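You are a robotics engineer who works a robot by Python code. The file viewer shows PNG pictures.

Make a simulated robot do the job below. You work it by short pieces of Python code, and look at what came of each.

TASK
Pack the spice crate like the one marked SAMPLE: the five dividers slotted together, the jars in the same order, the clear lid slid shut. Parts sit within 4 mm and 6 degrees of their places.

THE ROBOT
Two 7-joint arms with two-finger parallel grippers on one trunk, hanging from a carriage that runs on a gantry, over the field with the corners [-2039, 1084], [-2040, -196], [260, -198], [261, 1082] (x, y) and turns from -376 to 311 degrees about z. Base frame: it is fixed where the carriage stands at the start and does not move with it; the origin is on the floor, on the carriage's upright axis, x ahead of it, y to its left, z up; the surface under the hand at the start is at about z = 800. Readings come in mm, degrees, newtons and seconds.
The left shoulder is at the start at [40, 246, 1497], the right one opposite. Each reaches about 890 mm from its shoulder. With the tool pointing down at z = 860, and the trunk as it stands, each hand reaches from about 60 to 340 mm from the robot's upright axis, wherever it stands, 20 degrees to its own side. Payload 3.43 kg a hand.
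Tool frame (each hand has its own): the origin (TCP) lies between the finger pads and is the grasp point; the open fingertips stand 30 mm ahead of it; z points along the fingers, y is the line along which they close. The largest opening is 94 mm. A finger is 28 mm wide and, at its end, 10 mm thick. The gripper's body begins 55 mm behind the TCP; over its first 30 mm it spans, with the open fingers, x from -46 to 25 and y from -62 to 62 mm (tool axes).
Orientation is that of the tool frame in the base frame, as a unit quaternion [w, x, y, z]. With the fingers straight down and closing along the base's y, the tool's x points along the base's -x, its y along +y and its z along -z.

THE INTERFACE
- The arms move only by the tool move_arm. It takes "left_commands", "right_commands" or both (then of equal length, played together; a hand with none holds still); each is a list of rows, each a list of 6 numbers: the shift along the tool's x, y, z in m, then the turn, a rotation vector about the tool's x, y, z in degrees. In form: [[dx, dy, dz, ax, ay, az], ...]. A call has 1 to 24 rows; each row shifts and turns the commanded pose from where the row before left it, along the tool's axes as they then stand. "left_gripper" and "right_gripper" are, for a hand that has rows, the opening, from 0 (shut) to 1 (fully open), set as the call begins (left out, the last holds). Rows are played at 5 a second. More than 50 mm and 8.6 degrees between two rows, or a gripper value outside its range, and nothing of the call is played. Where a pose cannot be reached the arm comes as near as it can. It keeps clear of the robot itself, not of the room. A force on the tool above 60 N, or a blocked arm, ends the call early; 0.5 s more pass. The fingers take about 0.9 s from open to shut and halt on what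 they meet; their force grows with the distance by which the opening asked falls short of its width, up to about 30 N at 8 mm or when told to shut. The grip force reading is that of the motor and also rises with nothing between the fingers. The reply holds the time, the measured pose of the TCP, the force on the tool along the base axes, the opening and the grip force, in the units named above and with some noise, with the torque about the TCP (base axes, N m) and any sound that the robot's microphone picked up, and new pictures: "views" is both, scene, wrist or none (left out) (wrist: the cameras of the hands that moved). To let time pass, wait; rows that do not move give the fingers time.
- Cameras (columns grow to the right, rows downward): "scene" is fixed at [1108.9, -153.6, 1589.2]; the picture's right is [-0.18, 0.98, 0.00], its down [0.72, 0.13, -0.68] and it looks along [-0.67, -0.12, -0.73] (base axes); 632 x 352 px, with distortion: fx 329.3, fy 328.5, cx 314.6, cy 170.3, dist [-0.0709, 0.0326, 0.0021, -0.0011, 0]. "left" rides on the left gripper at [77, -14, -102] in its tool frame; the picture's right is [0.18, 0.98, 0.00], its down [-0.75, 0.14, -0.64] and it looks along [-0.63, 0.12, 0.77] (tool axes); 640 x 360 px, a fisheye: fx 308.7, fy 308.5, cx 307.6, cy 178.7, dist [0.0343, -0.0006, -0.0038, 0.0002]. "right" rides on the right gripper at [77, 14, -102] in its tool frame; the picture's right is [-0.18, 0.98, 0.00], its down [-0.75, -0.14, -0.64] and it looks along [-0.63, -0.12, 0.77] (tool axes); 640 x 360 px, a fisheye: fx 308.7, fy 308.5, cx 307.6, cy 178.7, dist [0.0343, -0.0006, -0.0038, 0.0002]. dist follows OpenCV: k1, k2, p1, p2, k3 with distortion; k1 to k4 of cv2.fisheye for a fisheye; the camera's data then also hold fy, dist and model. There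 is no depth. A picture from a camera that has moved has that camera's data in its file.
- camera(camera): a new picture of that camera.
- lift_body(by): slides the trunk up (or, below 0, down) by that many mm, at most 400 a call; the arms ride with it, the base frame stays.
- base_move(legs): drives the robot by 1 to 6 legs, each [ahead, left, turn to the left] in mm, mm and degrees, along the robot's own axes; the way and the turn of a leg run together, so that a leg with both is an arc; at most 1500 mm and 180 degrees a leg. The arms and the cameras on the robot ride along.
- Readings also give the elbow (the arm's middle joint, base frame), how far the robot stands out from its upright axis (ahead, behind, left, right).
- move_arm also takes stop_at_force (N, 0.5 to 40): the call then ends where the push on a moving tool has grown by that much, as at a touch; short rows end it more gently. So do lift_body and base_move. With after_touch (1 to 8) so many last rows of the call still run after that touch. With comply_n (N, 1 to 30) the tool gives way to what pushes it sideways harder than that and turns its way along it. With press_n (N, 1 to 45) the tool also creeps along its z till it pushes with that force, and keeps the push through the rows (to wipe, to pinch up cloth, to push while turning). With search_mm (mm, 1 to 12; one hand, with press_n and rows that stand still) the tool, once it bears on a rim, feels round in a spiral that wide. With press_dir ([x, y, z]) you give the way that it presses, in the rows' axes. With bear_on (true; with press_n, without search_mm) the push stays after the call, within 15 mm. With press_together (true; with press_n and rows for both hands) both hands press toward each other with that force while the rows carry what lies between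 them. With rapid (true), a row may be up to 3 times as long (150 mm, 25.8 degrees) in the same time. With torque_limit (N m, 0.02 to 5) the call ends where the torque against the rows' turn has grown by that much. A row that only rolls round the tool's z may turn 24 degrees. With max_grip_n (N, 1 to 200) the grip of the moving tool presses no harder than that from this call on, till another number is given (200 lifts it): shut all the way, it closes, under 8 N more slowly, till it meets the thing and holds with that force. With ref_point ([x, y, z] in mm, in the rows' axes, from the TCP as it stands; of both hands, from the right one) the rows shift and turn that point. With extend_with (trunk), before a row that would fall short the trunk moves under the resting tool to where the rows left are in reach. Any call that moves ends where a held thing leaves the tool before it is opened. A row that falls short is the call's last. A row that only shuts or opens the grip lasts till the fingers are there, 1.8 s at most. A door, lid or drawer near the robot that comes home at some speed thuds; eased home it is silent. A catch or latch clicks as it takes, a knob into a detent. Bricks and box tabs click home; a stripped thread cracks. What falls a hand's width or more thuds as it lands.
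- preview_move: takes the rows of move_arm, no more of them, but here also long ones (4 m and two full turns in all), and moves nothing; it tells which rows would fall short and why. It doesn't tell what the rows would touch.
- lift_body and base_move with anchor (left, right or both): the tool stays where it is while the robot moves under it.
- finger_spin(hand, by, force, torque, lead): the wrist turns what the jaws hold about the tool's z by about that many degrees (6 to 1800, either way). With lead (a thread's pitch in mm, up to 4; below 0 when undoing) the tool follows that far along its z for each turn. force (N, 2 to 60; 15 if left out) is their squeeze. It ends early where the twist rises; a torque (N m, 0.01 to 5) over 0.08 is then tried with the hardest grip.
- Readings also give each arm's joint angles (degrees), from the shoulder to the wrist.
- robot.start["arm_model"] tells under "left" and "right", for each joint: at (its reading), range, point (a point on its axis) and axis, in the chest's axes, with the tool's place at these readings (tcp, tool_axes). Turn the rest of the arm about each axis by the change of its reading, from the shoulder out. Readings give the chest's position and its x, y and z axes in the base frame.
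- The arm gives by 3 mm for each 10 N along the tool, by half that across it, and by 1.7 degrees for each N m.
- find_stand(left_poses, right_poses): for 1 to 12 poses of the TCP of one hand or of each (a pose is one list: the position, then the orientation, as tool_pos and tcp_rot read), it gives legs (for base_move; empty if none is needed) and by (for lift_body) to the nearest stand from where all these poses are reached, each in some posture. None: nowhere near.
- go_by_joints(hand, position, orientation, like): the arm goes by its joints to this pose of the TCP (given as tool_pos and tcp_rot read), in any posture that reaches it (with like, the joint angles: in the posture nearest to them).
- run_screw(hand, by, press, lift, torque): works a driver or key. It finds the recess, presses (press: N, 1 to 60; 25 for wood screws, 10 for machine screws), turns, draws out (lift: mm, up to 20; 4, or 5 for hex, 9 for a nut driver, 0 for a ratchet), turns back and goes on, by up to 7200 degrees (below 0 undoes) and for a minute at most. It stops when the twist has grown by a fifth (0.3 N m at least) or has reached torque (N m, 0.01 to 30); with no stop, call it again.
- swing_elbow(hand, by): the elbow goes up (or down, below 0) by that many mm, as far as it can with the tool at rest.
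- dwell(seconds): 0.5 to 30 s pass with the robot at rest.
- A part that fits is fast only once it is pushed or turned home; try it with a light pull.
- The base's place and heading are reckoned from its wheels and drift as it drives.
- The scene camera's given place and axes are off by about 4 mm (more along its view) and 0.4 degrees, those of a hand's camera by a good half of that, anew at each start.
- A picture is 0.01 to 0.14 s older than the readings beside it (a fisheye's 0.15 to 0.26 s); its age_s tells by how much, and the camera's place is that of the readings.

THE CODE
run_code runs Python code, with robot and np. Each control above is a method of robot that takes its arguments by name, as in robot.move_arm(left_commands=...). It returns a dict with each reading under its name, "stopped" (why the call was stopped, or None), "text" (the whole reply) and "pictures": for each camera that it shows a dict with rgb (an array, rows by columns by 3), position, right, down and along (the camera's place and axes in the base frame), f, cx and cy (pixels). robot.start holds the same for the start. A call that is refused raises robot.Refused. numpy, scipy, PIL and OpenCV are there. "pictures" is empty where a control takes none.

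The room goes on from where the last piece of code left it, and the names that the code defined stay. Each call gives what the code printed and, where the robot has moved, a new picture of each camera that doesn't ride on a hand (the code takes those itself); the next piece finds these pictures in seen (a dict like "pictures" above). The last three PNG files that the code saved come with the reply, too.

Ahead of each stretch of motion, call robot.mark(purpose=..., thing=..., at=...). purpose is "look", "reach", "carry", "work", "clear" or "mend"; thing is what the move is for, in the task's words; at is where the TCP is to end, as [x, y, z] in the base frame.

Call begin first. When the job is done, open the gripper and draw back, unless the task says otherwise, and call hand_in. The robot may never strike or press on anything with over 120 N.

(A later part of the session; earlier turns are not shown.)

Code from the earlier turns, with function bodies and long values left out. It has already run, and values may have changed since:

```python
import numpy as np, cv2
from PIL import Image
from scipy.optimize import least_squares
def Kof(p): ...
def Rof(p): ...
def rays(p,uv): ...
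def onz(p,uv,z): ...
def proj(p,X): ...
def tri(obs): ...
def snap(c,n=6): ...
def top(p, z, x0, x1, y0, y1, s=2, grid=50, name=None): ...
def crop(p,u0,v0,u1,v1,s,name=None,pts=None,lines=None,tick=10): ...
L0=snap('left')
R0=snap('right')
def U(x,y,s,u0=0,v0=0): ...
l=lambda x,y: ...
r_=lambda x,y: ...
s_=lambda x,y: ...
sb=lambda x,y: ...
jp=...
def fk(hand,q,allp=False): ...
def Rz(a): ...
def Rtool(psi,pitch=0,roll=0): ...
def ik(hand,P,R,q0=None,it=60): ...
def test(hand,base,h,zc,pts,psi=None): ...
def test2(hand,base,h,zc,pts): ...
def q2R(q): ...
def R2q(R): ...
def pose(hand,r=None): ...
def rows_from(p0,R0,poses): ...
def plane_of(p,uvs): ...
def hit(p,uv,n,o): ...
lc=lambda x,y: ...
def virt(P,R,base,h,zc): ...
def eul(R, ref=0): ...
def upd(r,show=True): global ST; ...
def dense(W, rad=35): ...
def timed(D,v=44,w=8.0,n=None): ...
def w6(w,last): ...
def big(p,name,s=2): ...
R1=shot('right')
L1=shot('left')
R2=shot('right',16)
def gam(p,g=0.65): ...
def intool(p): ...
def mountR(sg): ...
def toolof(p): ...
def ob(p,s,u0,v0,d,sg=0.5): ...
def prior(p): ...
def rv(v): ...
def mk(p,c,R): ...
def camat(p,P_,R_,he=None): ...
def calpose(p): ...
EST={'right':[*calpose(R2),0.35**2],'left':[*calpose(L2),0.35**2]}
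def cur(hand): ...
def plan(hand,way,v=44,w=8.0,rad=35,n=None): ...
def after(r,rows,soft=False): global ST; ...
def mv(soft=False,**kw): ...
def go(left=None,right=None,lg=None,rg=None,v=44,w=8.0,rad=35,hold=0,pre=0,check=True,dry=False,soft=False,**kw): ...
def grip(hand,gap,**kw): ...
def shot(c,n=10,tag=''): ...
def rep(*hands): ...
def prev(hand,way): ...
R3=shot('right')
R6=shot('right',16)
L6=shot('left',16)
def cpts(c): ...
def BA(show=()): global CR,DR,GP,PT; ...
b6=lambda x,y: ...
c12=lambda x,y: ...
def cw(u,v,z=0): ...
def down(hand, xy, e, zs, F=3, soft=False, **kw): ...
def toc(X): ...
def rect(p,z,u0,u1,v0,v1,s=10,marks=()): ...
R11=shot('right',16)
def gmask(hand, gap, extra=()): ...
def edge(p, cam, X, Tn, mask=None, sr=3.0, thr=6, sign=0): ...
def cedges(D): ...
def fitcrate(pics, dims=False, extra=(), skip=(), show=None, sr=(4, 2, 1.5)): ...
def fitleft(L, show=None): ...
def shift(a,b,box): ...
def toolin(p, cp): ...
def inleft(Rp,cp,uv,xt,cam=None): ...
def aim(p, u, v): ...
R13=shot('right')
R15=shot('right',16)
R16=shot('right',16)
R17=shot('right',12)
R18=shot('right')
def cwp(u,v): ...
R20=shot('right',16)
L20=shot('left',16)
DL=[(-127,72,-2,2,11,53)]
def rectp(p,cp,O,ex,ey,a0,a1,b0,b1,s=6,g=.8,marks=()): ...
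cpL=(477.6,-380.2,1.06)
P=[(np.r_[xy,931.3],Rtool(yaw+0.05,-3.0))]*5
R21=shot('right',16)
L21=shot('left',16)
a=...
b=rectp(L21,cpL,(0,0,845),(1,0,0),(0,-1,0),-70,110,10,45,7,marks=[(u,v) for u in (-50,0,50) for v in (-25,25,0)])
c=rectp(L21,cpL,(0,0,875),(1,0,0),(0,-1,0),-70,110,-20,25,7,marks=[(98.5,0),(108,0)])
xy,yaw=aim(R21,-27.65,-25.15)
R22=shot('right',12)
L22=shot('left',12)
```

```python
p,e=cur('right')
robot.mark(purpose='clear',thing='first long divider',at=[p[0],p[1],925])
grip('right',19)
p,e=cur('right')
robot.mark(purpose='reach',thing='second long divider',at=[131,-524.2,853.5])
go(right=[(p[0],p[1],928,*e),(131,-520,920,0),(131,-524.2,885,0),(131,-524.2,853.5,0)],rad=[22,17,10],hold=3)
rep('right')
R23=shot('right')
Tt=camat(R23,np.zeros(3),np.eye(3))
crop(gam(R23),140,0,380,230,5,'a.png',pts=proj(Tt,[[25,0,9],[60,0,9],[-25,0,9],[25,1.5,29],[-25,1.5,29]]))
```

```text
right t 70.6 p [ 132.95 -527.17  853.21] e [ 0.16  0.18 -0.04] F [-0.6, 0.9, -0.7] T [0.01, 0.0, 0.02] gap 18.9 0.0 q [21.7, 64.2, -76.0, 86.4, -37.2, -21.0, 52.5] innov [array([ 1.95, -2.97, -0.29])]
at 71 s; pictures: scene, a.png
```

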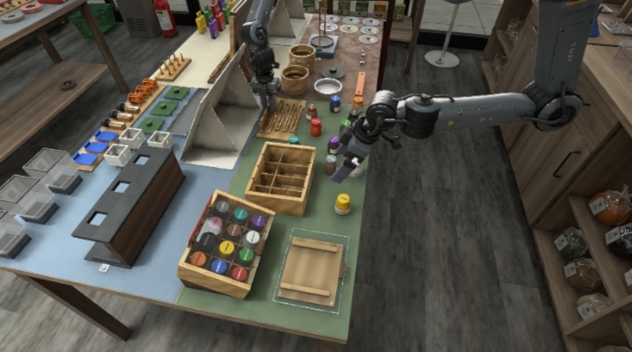

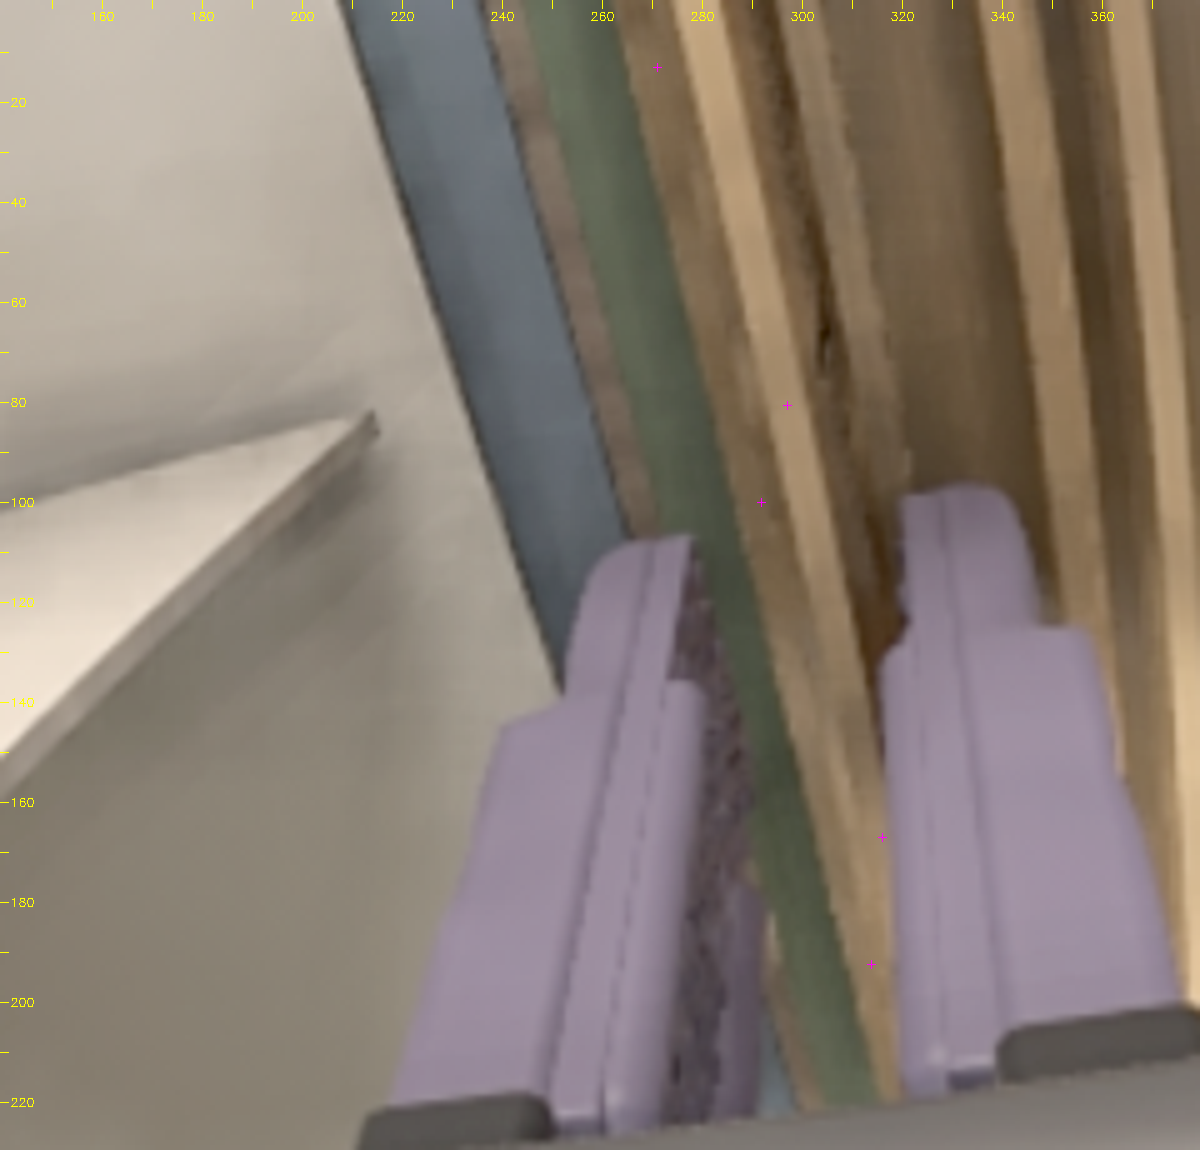

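```python
print(onz(Tt,[U(700,0,5,140,0),U(797,450,5,140,0),U(830,600,5,140,0)],8.5))
p,e=cur('right')
P=[(p+[-1.5,3.3,0],Rtool(0.05,0,0))]
mv(right_commands=rows_from(*EST['right'][:2],P))
grip('right',0);rep('right')
R24=shot('right')
p,e=cur('right')
CP=np.array([477.0,-379.6,1.03])
tg=cwp(p[0]-155.5+1,24.7)
robot.mark(purpose='carry',thing='second long divider',at=[tg[0],tg[1],854])
P0=[(p+[0,0,d],Rtool(*e)) for d in (5,13)]
rows0=rows_from(*EST['right'][:2],P0)
sv=[EST['right'][0].copy(),EST['right'][1].copy()]
EST['right'][0]=P0[-1][0]
rows1=plan('right',[(p[0],p[1],890,e[0]),(p[0]+8,p[1]+25,945,e[0]),(tg[0],tg[1],945,CP[2]),(tg[0],tg[1],934,CP[2])],v=40,rad=[10,28,20])[0]
EST['right'][0]=sv[0]
rows=rows0+rows1+[[0.]*6]*4;print(len(rows),robot.preview_move(right_commands=rows)['text'])
mv(right_commands=rows)
rep('right')
R25=shot('right',16);L25=shot('left',16)
fitcrate([R25],extra=DL)
L25['cal']=L6['cal']
for nm,box in dict(logo=(310,62,348,96),cumin=(150,15,190,50),lid=(500,0,540,40)).items(): print(nm,shift(L6,L25,box))
a=rectp(L25,cpL,(0,R25['uvz'][1]+1.5,0),(1,0,0),(0,0,1),-70,110,865,930,7,marks=[(-50,880),(0,880),(50,880),(-50,900),(0,900),(50,900),(97,900)])
b=rectp(L25,cpL,(0,0,845),(1,0,0),(0,-1,0),-70,110,-45,10,7,marks=[(u,v) for u in (-50,0,50) for v in (-25,25,0)])
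Image.fromarray(np.vstack([a,b])).save('a.png')
Image.fromarray(rectp(R25,R25['cp'],(0,0,845),(0,1,0),(1,0,0),-80,80,-100,70,7,marks=[(v,u) for u in (-50,0,50) for v in (-25,25)])).save('b.png')
```

```text
[[64.12  4.    8.5 ]
 [29.11  3.73  8.5 ]
 [15.56  3.72  8.5 ]]
right t 71.9 p [ 131.3  -523.06  853.37] e [ 0.19  0.15 -0.03] F [0.7, -0.1, -0.5] T [0.01, -0.02, -0.02] gap 2.2 30.0 q [21.4, 64.4, -76.0, 86.9, -36.8, -21.3, 52.6] innov [array([-0.01,  0.4 ,  0.1 ])]
19 every row is in reach
right t 75.8 p [ 451.96 -355.87  935.78] e [ 0.74 -0.03 -0.09] F [0.0, -0.8, -1.2] T [-0.02, 0.02, 0.04] gap 2.2 29.5 q [44.8, 23.1, -81.8, 84.9, -72.5, -39.3, 96.5] innov [array([-1.56, -0.62,  1.98])]
t 75.8 crate [ 477.36 -378.71    1.04   -1.33    0.02    0.  ] sd [0.21 0.12 0.05] tool in crate [-24.98  23.3  934.44] [-0.31 -0.02 -0.1 ] {'L': (4, -0.01), 'Bo': (41, -0.04), 'Bi': (41, 0.03), 'Fo': (38, 0.14), 'Fi': (38, -0.07)}
logo (array([-1.35, -0.06]), 1.0)
cumin (array([-0.22, -0.03]), 0.97)
lid (array([ 0.06, -0.06]), 1.0)
at 76 s; pictures: scene, a.png, b.png
```

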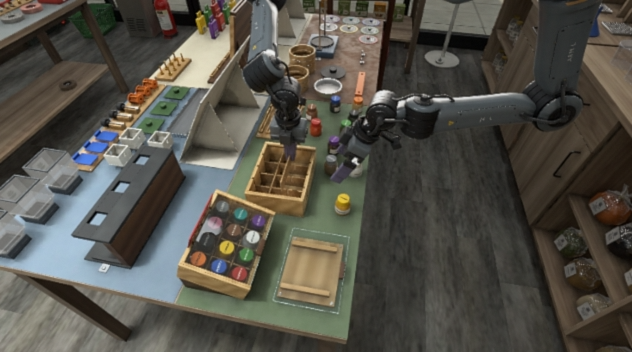

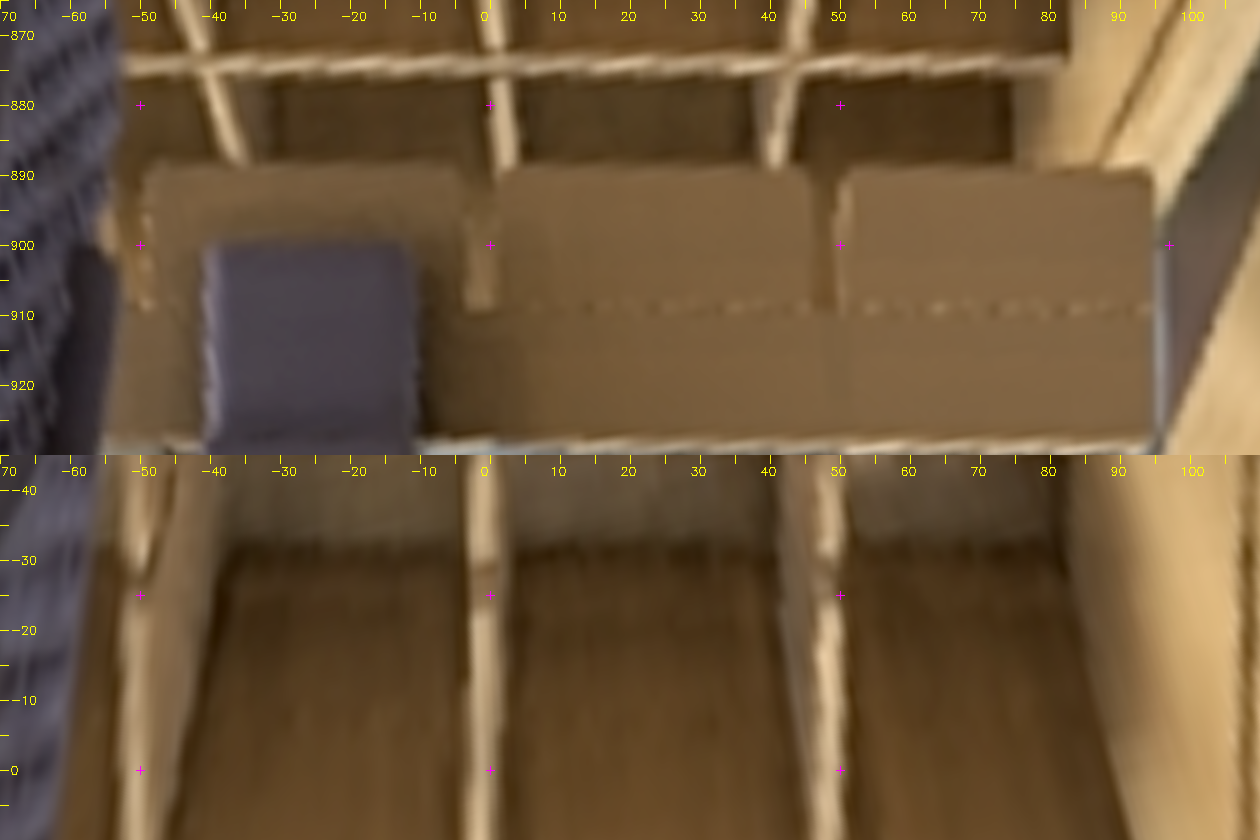

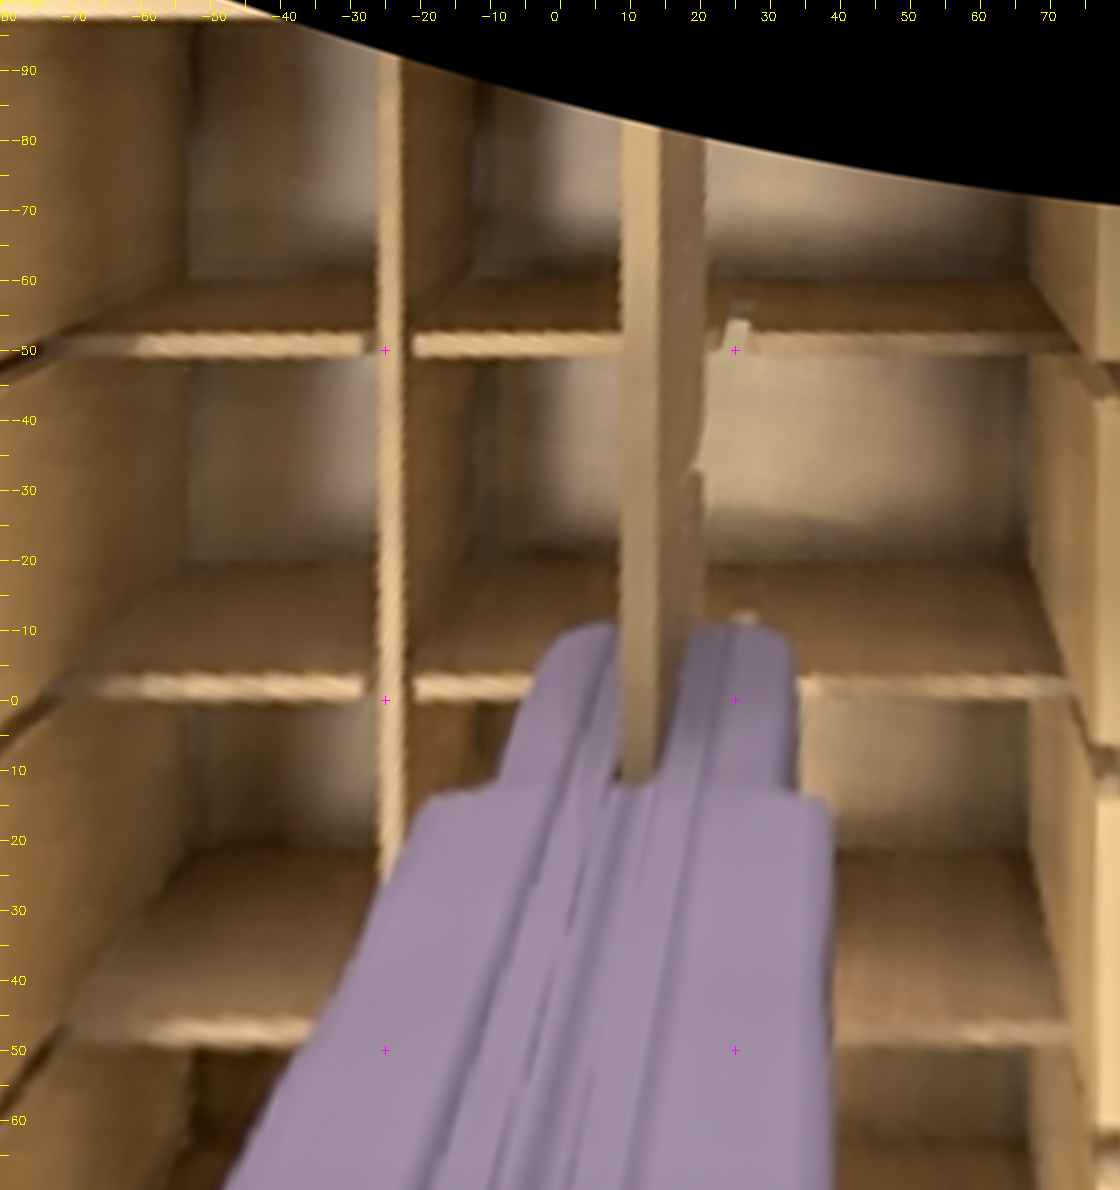

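```python
EST['right'][0]=R25['fit'][0].copy();EST['right'][1]=R25['fit'][1].copy()
xy,yaw=aim(R25,-24.0,25.1)
r=down('right',xy,(yaw,0,0),[931,926.5,923.3,921.3,919.3,915,910,905,900,895.5,892.5,890.3,888,884,879,875,872.3,870,867,862.5,858,854.5,852,850],F=4)
rep('right')
R26=shot('right',12);L26=shot('left',12)
crop(gam(L26,.8),140,30,410,240,5,'c.png');big(gam(R26,.8),'r.png')
```

```text
right t 80.9 p [ 452.87 -353.86  850.61] e [ 1.04  0.03 -0.08] F [-1.2, -0.5, 0.1] T [0.02, -0.01, -0.01] gap 2.2 30.3 q [40.6, 18.2, -86.3, 68.9, -56.5, -37.0, 81.3] innov [array([-0.05,  0.3 ,  0.96])]
at 81 s; pictures: scene, c.png, r.png
```

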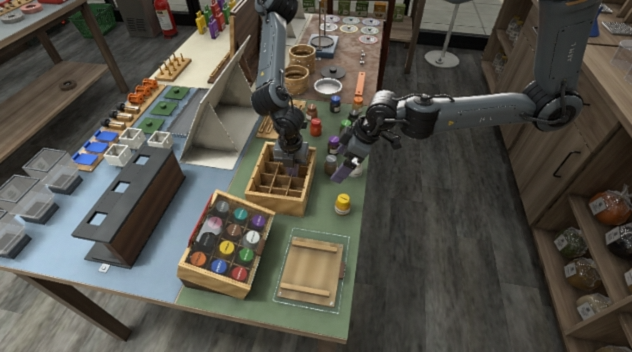

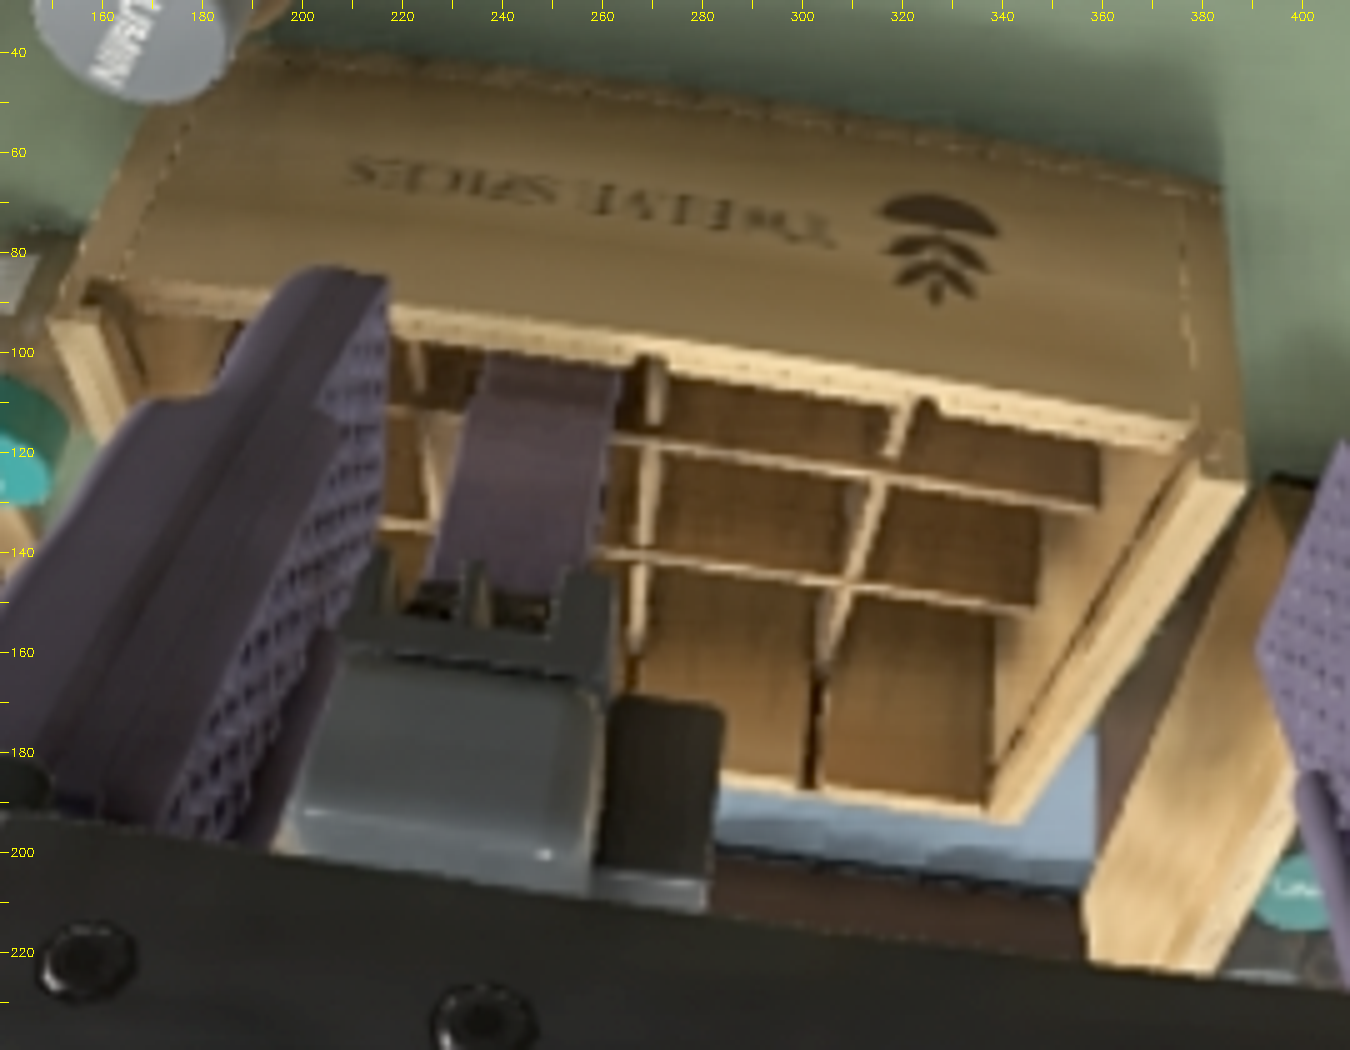

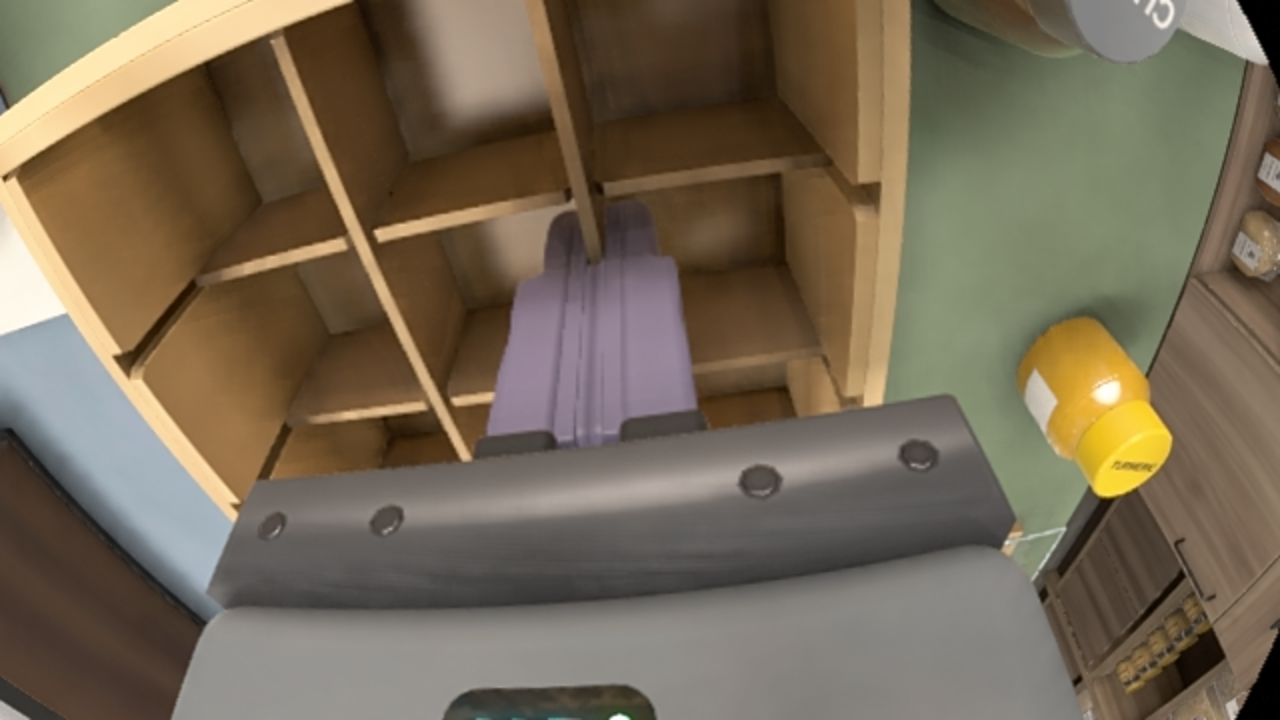

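```python
def captile(p,c,z=854.5,h=28,s=5,g=.8,lab=''):
    # view from above, x to the right, y up
    xs=np.arange(-h,h,1/s);XX,YY=np.meshgrid(xs,-xs)
    uv=proj(p['cal'],np.c_[c[0]+XX.ravel(),c[1]+YY.ravel(),np.full(XX.size,z)]).astype(np.float32)
    im=cv2.remap(gam(p,g)['rgb'],uv[:,0].reshape(XX.shape),uv[:,1].reshape(XX.shape),cv2.INTER_CUBIC)
    m=int(h*s);cv2.circle(im,(m,m),int(16*s),(0,255,255),1,cv2.LINE_AA);cv2.putText(im,lab,(2,12),0,0.45,(255,255,0),1)
    return im
L1['cal']=camat(L1,*prior(L1));L1['cal']=mk(L1['cal'],L1['cal']['position']+[DR[0],DR[1],0],Rof(L1['cal']))
SEL=[('brown',R2),('brown',R13),('red',R2),('red',R3),('green',R2),('green',R3),('black',R2),('black',R3),('blue',R1),('orange',R1),('purple',R1),('purple',L6),('teal',R15),('grey',R0),('white',L0),('white',R0),('yellow',R20),('yellow',R26),('pink',R3),('pink',L1)]
T=[captile(p,PT[k],lab=k) for k,p in SEL]
Image.fromarray(np.vstack([np.hstack(T[i:i+5]) for i in range(0,20,5)])).save('a.png')
print({k:PT[k] for k in jp})
def circ(c,r,z): 
    a=np.linspace(0,2*np.pi,60);return np.c_[c[0]+r*np.cos(a),c[1]+r*np.sin(a),np.full(60,z)]
c=PT['brown']+[0,1,0]
im1=crop(gam(R13),440,0,600,130,6,lines=[proj(R13['cal'],circ(c,r,z)) for r,z in ((16,854.5),(16,841.5),(22,799),(22,832))])
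c=PT['pink']
im2=crop(gam(L1),100,50,190,135,8,lines=[proj(L1['cal'],circ(c,r,z)) for r,z in ((16,854.5),(16,841.5),(22,799),(22,832))])
Image.fromarray(im1).save('b.png');Image.fromarray(im2).save('c.png')
```

```text
{'blue': array([  64.36, -281.15,  856.37]), 'orange': array([  51.91, -194.41,  854.46]), 'black': array([ 138.53, -201.62,  854.68]), 'brown': array([ 131.6 , -359.86,  855.11]), 'red': array([ 214.09, -329.  ,  855.12]), 'green': array([ 202.18, -223.9 ,  855.67]), 'teal': array([ 319.56, -384.46,  854.26]), 'purple': array([ 295.34, -251.87,  854.74]), 'pink': array([ 291.16, -176.95,  855.03]), 'grey': array([ 388.13, -247.9 ,  855.91]), 'white': array([ 385.31, -169.06,  854.25]), 'yellow': array([ 537.69, -189.46,  853.93])}
at 81 s; pictures: a.png, b.png, c.png
```

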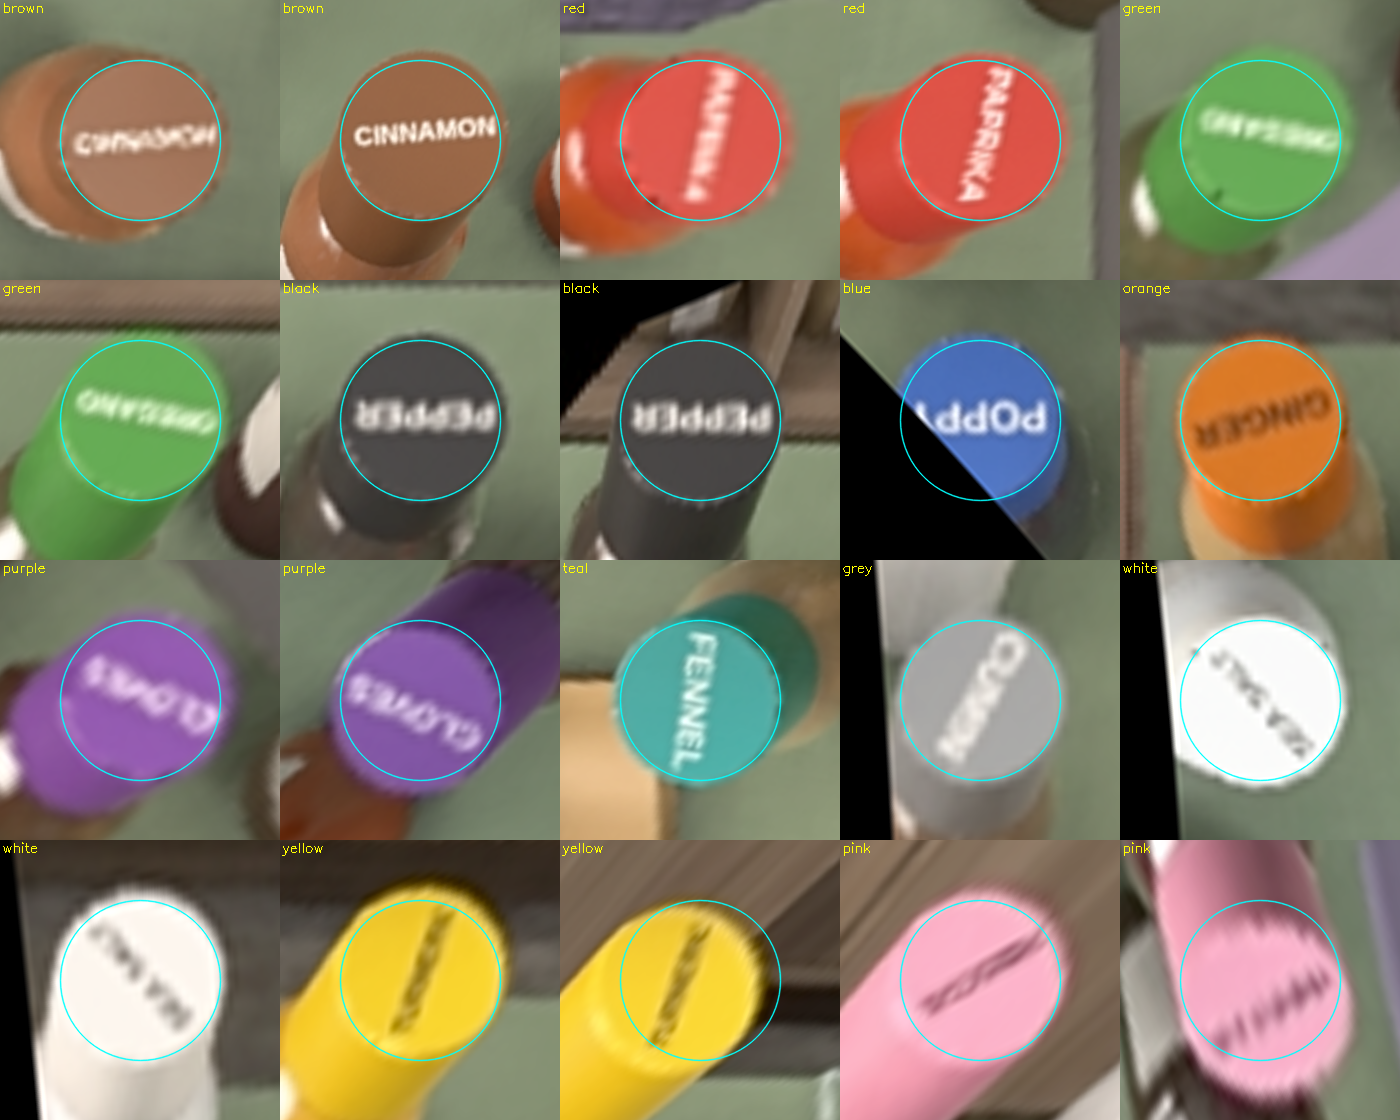

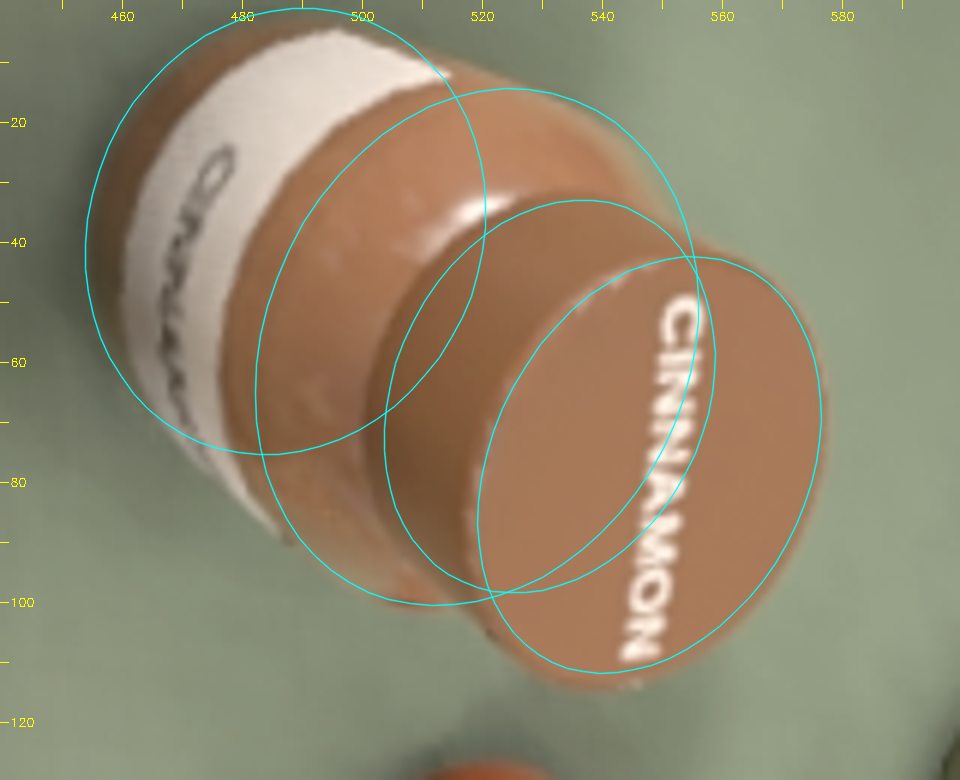

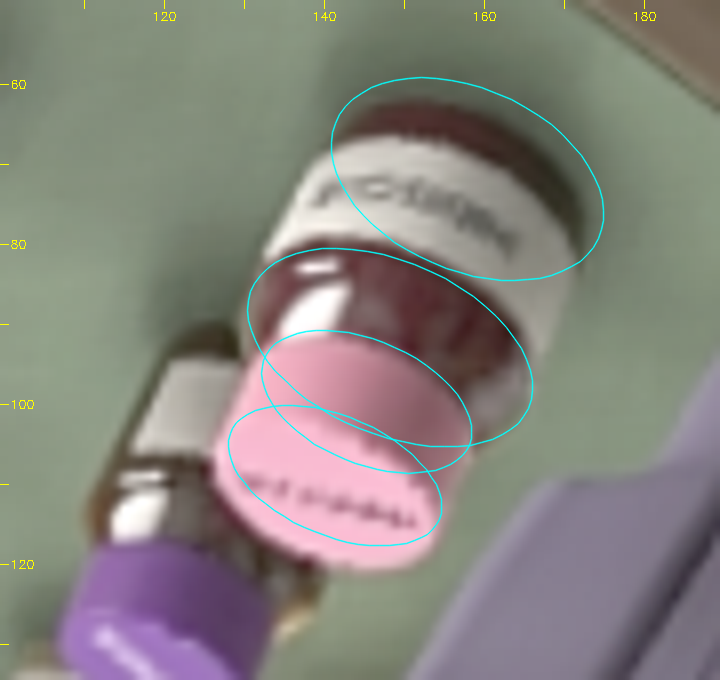

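```python
TH=dict(brown=5,red=256,green=170,black=180.5,blue=180,orange=196,purple=156.5,teal=262,grey=241,white=133.5,yellow=72,pink=210)
CELL=dict(grey=(-75,-50),pink=(-25,-50),black=(25,-50),orange=(75,-50),teal=(-75,0),brown=(-25,0),yellow=(25,0),blue=(75,0),purple=(-75,50),white=(-25,50),green=(25,50),red=(75,50))
JXY={k:PT[k][:2]+[0.5,0.8] for k in CELL}
NAME=dict(brown='cinnamon',red='paprika',green='oregano',black='pepper',blue='poppy',orange='ginger',purple='cloves',teal='fennel',grey='cumin',white='sea salt',yellow='turmeric',pink='hibiscus')
CP=np.array([477.2,-379.4,1.04])
def pv(left=None,right=None):
    n=max(len(left or []),len(right or []));kw={}
    for hnd,way in (('left',left),('right',right)):
        if way:
            way=way+[way[-1]]*(n-len(way))
            kw[hnd+'_commands']=rows_from(*EST[hnd][:2],[(np.array(w[:3],float),Rtool(*w[3:])) for w in way])
    return robot.preview_move(**kw)['text']
LW=(725,-170,985,-150,-25,0)
print('lid',pv(left=[LW,(742,-165,900,-180),(742,-165,850,-180),(742,-165,910,-180),(477,-140,900,-179),(477,-303,897,-179)],right=[(453,-354,930,1),(250,-380,950,1)]))
print('lid0',pv(left=[(742,-165,900,0),(742,-165,850,0),(742,-165,910,0),(477,-140,900,1),(477,-303,897,1)],right=[(453,-354,930,1),(250,-380,950,1)]))
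OPT=dict(grey=[46],orange=[136,-44],purple=[-44,136],red=[46],pink=[91],black=[91],white=[91],green=[91],teal=[1],blue=[1,181],brown=[136,181],yellow=[91,136])
for k,os_ in OPT.items():
    for ps_ in os_:
        d=(181-TH[k]+180)%360-180;pk=ps_-d;c=cwp(*CELL[k]);j=JXY[k]
        way=[(453,-354,930,1),(453,-354,930,1),((453+j[0])/2,(-354+j[1])/2,930,pk/2),(*j,925,pk),(*j,874,pk),(*j,950,pk),(*((j+c)/2),955,(pk+ps_)/2),(*c,955,ps_),(*c,880,ps_)]
        print(k,round(pk),ps_,pv(left=[LW],right=way)[:170])
```

```text
lid every row is in reach
lid0 every row is in reach
grey 106 46 every row is in reach
orange 151 136 every row is in reach
orange -29 -44 every row is in reach
purple -68 -44 every row is in reach
purple 112 136 every row is in reach
red 121 46 every row is in reach
pink 120 91 every row is in reach
black 90 91 every row is in reach
white 44 91 every row is in reach
green 80 91 every row is in reach
teal 82 1 every row is in reach
blue 0 1 every row is in reach
blue 180 181 every row is in reach
brown -40 136 every row is in reach
brown 5 181 every row is in reach
yellow -18 91 every row is in reach
yellow 27 136 every row is in reach
at 81 s; pictures: scene
```

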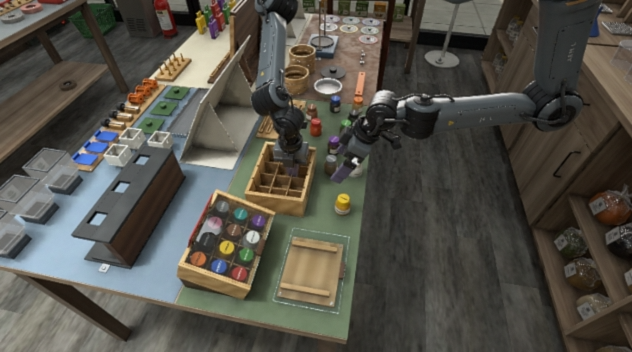

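```python
RC=16.7;ZC=854.7
def fitcap(cams,c0,free=(0,1),r0=None,masks=None,srs=(9,4,2),nrm=np.eye(3)):
    # cams: list of (picture, camera); circle centre c0 (3), level in frame nrm
    x=np.r_[c0,r0 or RC].astype(float);a=np.linspace(0,2*np.pi,72,endpoint=False)
    Cn=np.c_[np.cos(a),np.sin(a),0*a]@nrm.T;Tn=np.c_[-np.sin(a),np.cos(a),0*a]@nrm.T;free=list(free)
    masks=masks or [None]*len(cams)
    # coarse search on gradient strength
    if srs[0]>5:
        best=None;G=[]
        for p,cam in cams:
            im=cv2.GaussianBlur(p['rgb'].astype(np.float32),(0,0),1.0)
            G.append((cv2.Sobel(im,-1,1,0)/8,cv2.Sobel(im,-1,0,1)/8))
        for dx in np.arange(-6,6.1,0.5):
            for dy in np.arange(-6,6.1,0.5):
                sc=0
                for (p,cam),(gx,gy),m in zip(cams,G,masks):
                    X=x[:3]+nrm@[dx,dy,0]+x[3]*Cn;uv=proj(cam,X);t=np.roll(uv,-1,0)-np.roll(uv,1,0);t/=np.linalg.norm(t,axis=1,keepdims=True)
                    ok=(uv[:,0]>1)&(uv[:,0]<638)&(uv[:,1]>1)&(uv[:,1]<358);ui=np.clip(uv.round().astype(int),0,[639,359])
                    if m is not None: ok&=~m[ui[:,1],ui[:,0]]
                    g=np.linalg.norm(gx[ui[:,1],ui[:,0]]*-t[:,1:2]+gy[ui[:,1],ui[:,0]]*t[:,0:1],axis=1)
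                    sc+=np.sqrt(np.minimum(g,25))[ok].sum()/(ok.sum()+6)
                if best is None or sc>best[0]: best=(sc,dx,dy)
        x[:3]+=nrm@[best[1],best[2],0];srs=srs[1:]
    for s in srs:
        M=[]
        for (p,cam),m in zip(cams,masks):
            o=edge(p,cam,x[:3]+x[3]*Cn,Tn,m,min(s,2.5),thr=3)
            M.append((cam,np.array([q[0] for q in o]),np.array([q[1] for q in o]),np.array([q[2] for q in o])))
        def res(y):
            z=x.copy();z[free]=y
            return np.concatenate([((proj(cam,z[:3]+z[3]*Cn[ix])-uv)*nn).sum(1) for cam,ix,uv,nn in M])
        sol=least_squares(res,x[free],loss='cauchy',f_scale=0.5);x[free]=sol.x
    return x,float(np.median(np.abs(sol.fun))),len(sol.fun)
def textang(p,cam,c,prior_,nrm=np.eye(3),mask=None):
    s=4;xs=np.arange(-15.5,15.5,1/s);XX,YY=np.meshgrid(xs,xs)
    uv=proj(cam,c[:3]+np.c_[XX.ravel(),YY.ravel(),0*XX.ravel()]@nrm.T).astype(np.float32)
    im=cv2.remap(p['rgb'],uv[:,0].reshape(XX.shape),uv[:,1].reshape(XX.shape),cv2.INTER_LINEAR).astype(float)
    ins=np.hypot(XX,YY)<14.8
    if mask is not None: ins&=~mask[np.clip(uv[:,1].astype(int),0,359),np.clip(uv[:,0].astype(int),0,639)].reshape(XX.shape)
    d=np.linalg.norm(im-np.median(im[ins],0),axis=2)*ins
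    w=np.clip(d-0.35*np.percentile(d[ins],98),0,None)
    mx,my=(w*XX).sum()/w.sum(),(w*YY).sum()/w.sum()
    a=0.5*np.degrees(np.arctan2(2*(w*(XX-mx)*(YY-my)).sum(),(w*((XX-mx)**2-(YY-my)**2)).sum()))
    return a+180*np.round((prior_-a)/180)
for p in (R13,R18,R23): p['cal']=camat(p,*p['best'])
print('brown',fitcap([(p,p['cal']) for p in (R13,R18,R2)],np.r_[JXY['brown'],ZC],free=(0,1,2,3)))
print('teal',fitcap([(p,p['cal']) for p in (R15,R16,R11,R17,R6)],np.r_[JXY['teal'],ZC],free=(0,1,2,3)))
for k,p in SEL:
    x,e_,n=fitcap([(p,p['cal'])],np.r_[JXY[k],ZC],masks=[gmask(p['hand'],p['gap'])])
    print(k,x[:2],x[:2]-JXY[k],round(e_,2),n,round(textang(p,p['cal'],x,TH[k]),1),TH[k])
```

```text
brown (array([ 131.92, -359.11,  854.71,   16.76]), 0.4197898053926534, 195)
teal (array([ 318.05, -385.2 ,  853.51,   16.48]), 0.40461594286231095, 359)
brown [ 132.22 -359.19] [ 0.12 -0.13] 0.44 66 4.7 5
brown [ 132.   -359.12] [-0.1  -0.06] 0.24 70 4.7 5
red [ 215.03 -328.56] [ 0.44 -0.36] 0.18 58 255.7 256
red [ 214.   -328.65] [-0.59 -0.46] 0.23 66 255.4 256
green [ 203.07 -222.54] [0.39 0.56] 0.28 65 169.6 170
green [ 202.3  -223.42] [-0.38 -0.33] 0.4 66 169.5 170
black [ 138.78 -201.25] [-0.26 -0.43] 0.15 69 179.5 180.5
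black [ 138.34 -202.18] [-0.69 -1.36] 0.32 63 179.4 180.5
blue [  63.18 -280.8 ] [-1.69 -0.45] 0.08 37 194.5 180
orange [  51.83 -194.51] [-0.58 -0.89] 0.2 72 196.4 196
purple [ 296.09 -251.22] [ 0.24 -0.15] 0.32 66 157.3 156.5
purple [ 294.16 -253.51] [-1.68 -2.45] 0.13 67 156.3 156.5
teal [ 318.6  -384.46] [-1.46 -0.8 ] 0.36 72 261.2 262
grey [ 387.94 -248.01] [-0.69 -0.91] 0.19 55 240.7 241
white [ 385.31 -169.38] [-0.5  -1.11] 0.12 57 131.8 133.5
white [ 384.99 -168.97] [-0.81 -0.7 ] 0.24 67 132.1 133.5
yellow [ 537.55 -187.91] [-0.63  0.75] 0.23 68 69.5 72
yellow [ 532.19 -191.69] [-6.   -3.03] 0.37 70 69.4 72
pink [ 290.51 -176.64] [-1.15 -0.5 ] 0.25 68 211.5 210
pink [ 292.19 -182.31] [ 0.53 -6.16] 0.17 70 211.7 210
at 81 s; pictures: none, as the robot has not moved
```

```python
TH.update(brown=4.7,red=255.6,green=169.5,black=179.5,blue=180,orange=196.4,purple=157,teal=261.2,grey=240.7,white=132,yellow=69.5,pink=211.5)
JXY.update(teal=np.array([318.8,-384.6]),yellow=np.array([537.5,-188.3]),blue=np.array([63.5,-280.8]))
PL_=dict(grey=(45,10.5),red=(45,-10.5),purple=(135,-10.5),orange=(135,10.5),pink=(90,0),black=(90,0),green=(90,0),white=(90,0),teal=(0,0),blue=(0,0),yellow=(90,0),brown=(135,0))
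def dlt(k): return (180+CP[2]-TH[k]+180)%360-180
def pickpose(k):
    ps_,x0=PL_[k];pk=ps_+CP[2]-dlt(k)
    return JXY[k]-(Rtool(pk)@[x0,0,0])[:2],pk
def reach_jar(k,left=None,gap=38,up=None,zt=922):
    xy,pk=pickpose(k);p,e=cur('right');up=p[:2] if up is None else up
    robot.mark(purpose='reach',thing=NAME[k]+' jar',at=[xy[0],xy[1],874.5])
    go(right=[(up[0],up[1],zt+6,e[0]),(xy[0],xy[1],zt,pk),(xy[0],xy[1],899,pk)],left=left,rg=gap,rad=[16,20],hold=3)
    rep('right')
    return see_jar(k)
def see_jar(k):
    q=shot('right',8,k);m=gmask('right',q['gap'])
    x,e_,n=fitcap([(q,q['cal'])],np.r_[JXY[k],ZC],masks=[m]);a=textang(q,q['cal'],x,TH[k],mask=m)
    print(k,'cap',x[:2],'moved',x[:2]-JXY[k],'res',round(e_,2),n,'text',round(a,1),TH[k]);q['cap']=x;q['ang']=a
    crop(gam(q,.8),170,0,450,230,4,'j.png',lines=[proj(q['cal'],circ(x,RC,ZC))],tick=0)
    return q
p,e=cur('right')
robot.mark(purpose='clear',thing='second long divider',at=[p[0],p[1],925])
grip('right',19)
Q=reach_jar('grey',left=[LW])
rep('left')
L27=shot('left',12);big(gam(L27,.8),'l.png')
```

```text
right t 85.8 p [ 385.23 -238.    898.88] e [106.04   0.09   0.07] F [0.3, 0.7, -0.3] T [0.0, 0.0, 0.02] gap 38.2 0.2 q [51.4, 17.2, -111.5, 95.7, -58.8, -39.9, 13.1] innov [array([-0.62, -1.13, -0.14])]
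grey cap [ 385.85 -244.62] moved [-2.78  2.48] res 0.18 60 text 241.1 240.7
left t 85.8 p [ 724.23 -169.06  984.94] e [-149.8   -25.06   -0.  ] F [-0.3, -0.2, 0.3] T [-0.01, -0.01, 0.02] gap 93.9 0.1 q [30.3, 39.4, -41.8, 78.0, -79.9, -15.9, 0.8] innov [array([-0.9 ,  1.11, -0.07])]
at 86 s; pictures: scene, j.png, l.png
```

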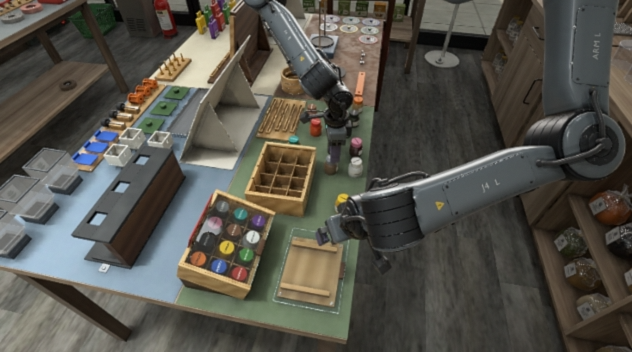

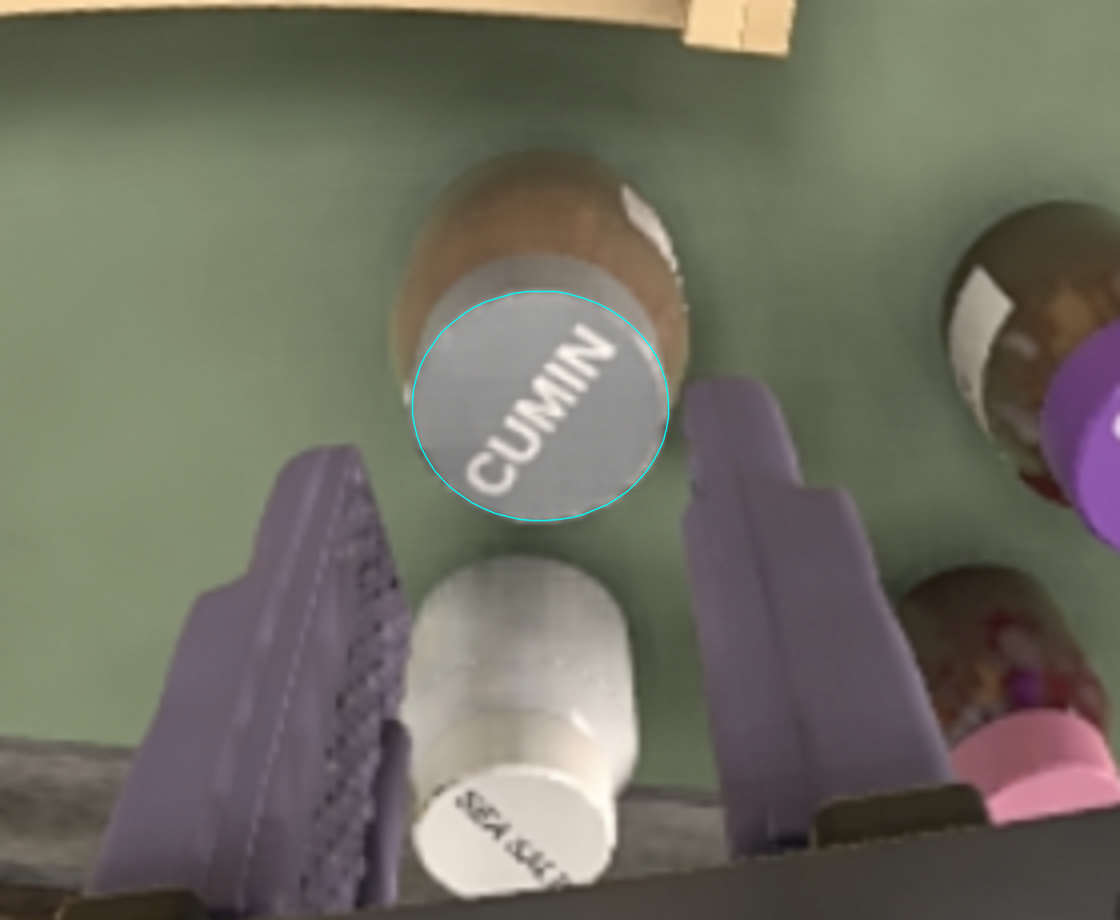

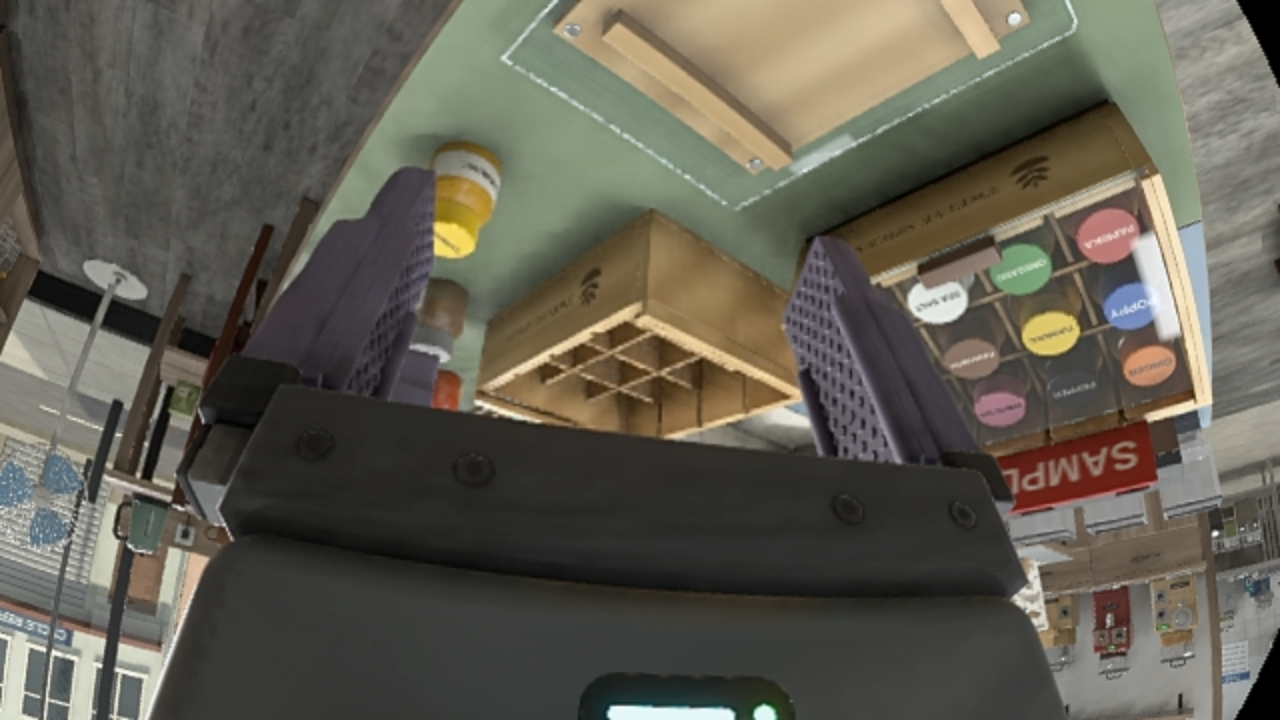

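```python
m=gmask('right',Q['gap'])
print(fitcap([(Q,Q['cal'])],Q['cap'][:3],free=(0,1,3),masks=[m],srs=(2,2)))
print(fitcap([(Q,Q['cal'])],Q['cap'][:3],free=(0,1,2),masks=[m],srs=(2,2)))
for k in ('white','purple','pink'):
    print(k,JXY[k],fitcap([(Q,Q['cal'])],np.r_[JXY[k],ZC],masks=[m]))
print('corner',onz(Q['cal'],[U(789,57,4,170,0)],875),cwp(-108,81.9))
fitcrate([Q],show='a.png')
c=Q['cap']
crop(gam(Q,.8),250,20,360,140,9,'b.png',lines=[proj(Q['cal'],circ(c,r,z)) for r,z in ((16.7,854.7),(16.7,840.2),(21.5,802),(21.5,831))])
```

```text
(array([ 385.86, -244.61,  854.7 ,   16.75]), 0.16613864241219556, 58)
(array([ 385.87, -244.82,  855.14,   16.7 ]), 0.16613920182091305, 58)
white [ 385.81 -168.26] (array([ 382.91, -164.64,  854.7 ,   16.7 ]), 0.4626576141316133, 39)
purple [ 295.84 -251.07] (array([ 294.17, -249.39,  854.7 ,   16.7 ]), 0.1895558827949107, 71)
pink [ 291.66 -176.15] (array([ 288.52, -174.18,  854.7 ,   16.7 ]), 0.2933568478996485, 15)
corner [[ 365.7  -296.78  875.  ]] [ 367.73 -299.47]
t 85.8 crate [ 477.17 -377.08    0.84   -0.05    0.      0.  ] sd [5.   0.12 0.05] tool in crate [-89.88 140.42 898.82] [105.2    0.09   0.07] {'Fo': (28, 0.02), 'Fi': (10, -0.05), 'Eo': (3, 0.05)}
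at 86 s; pictures: a.png, b.png
```

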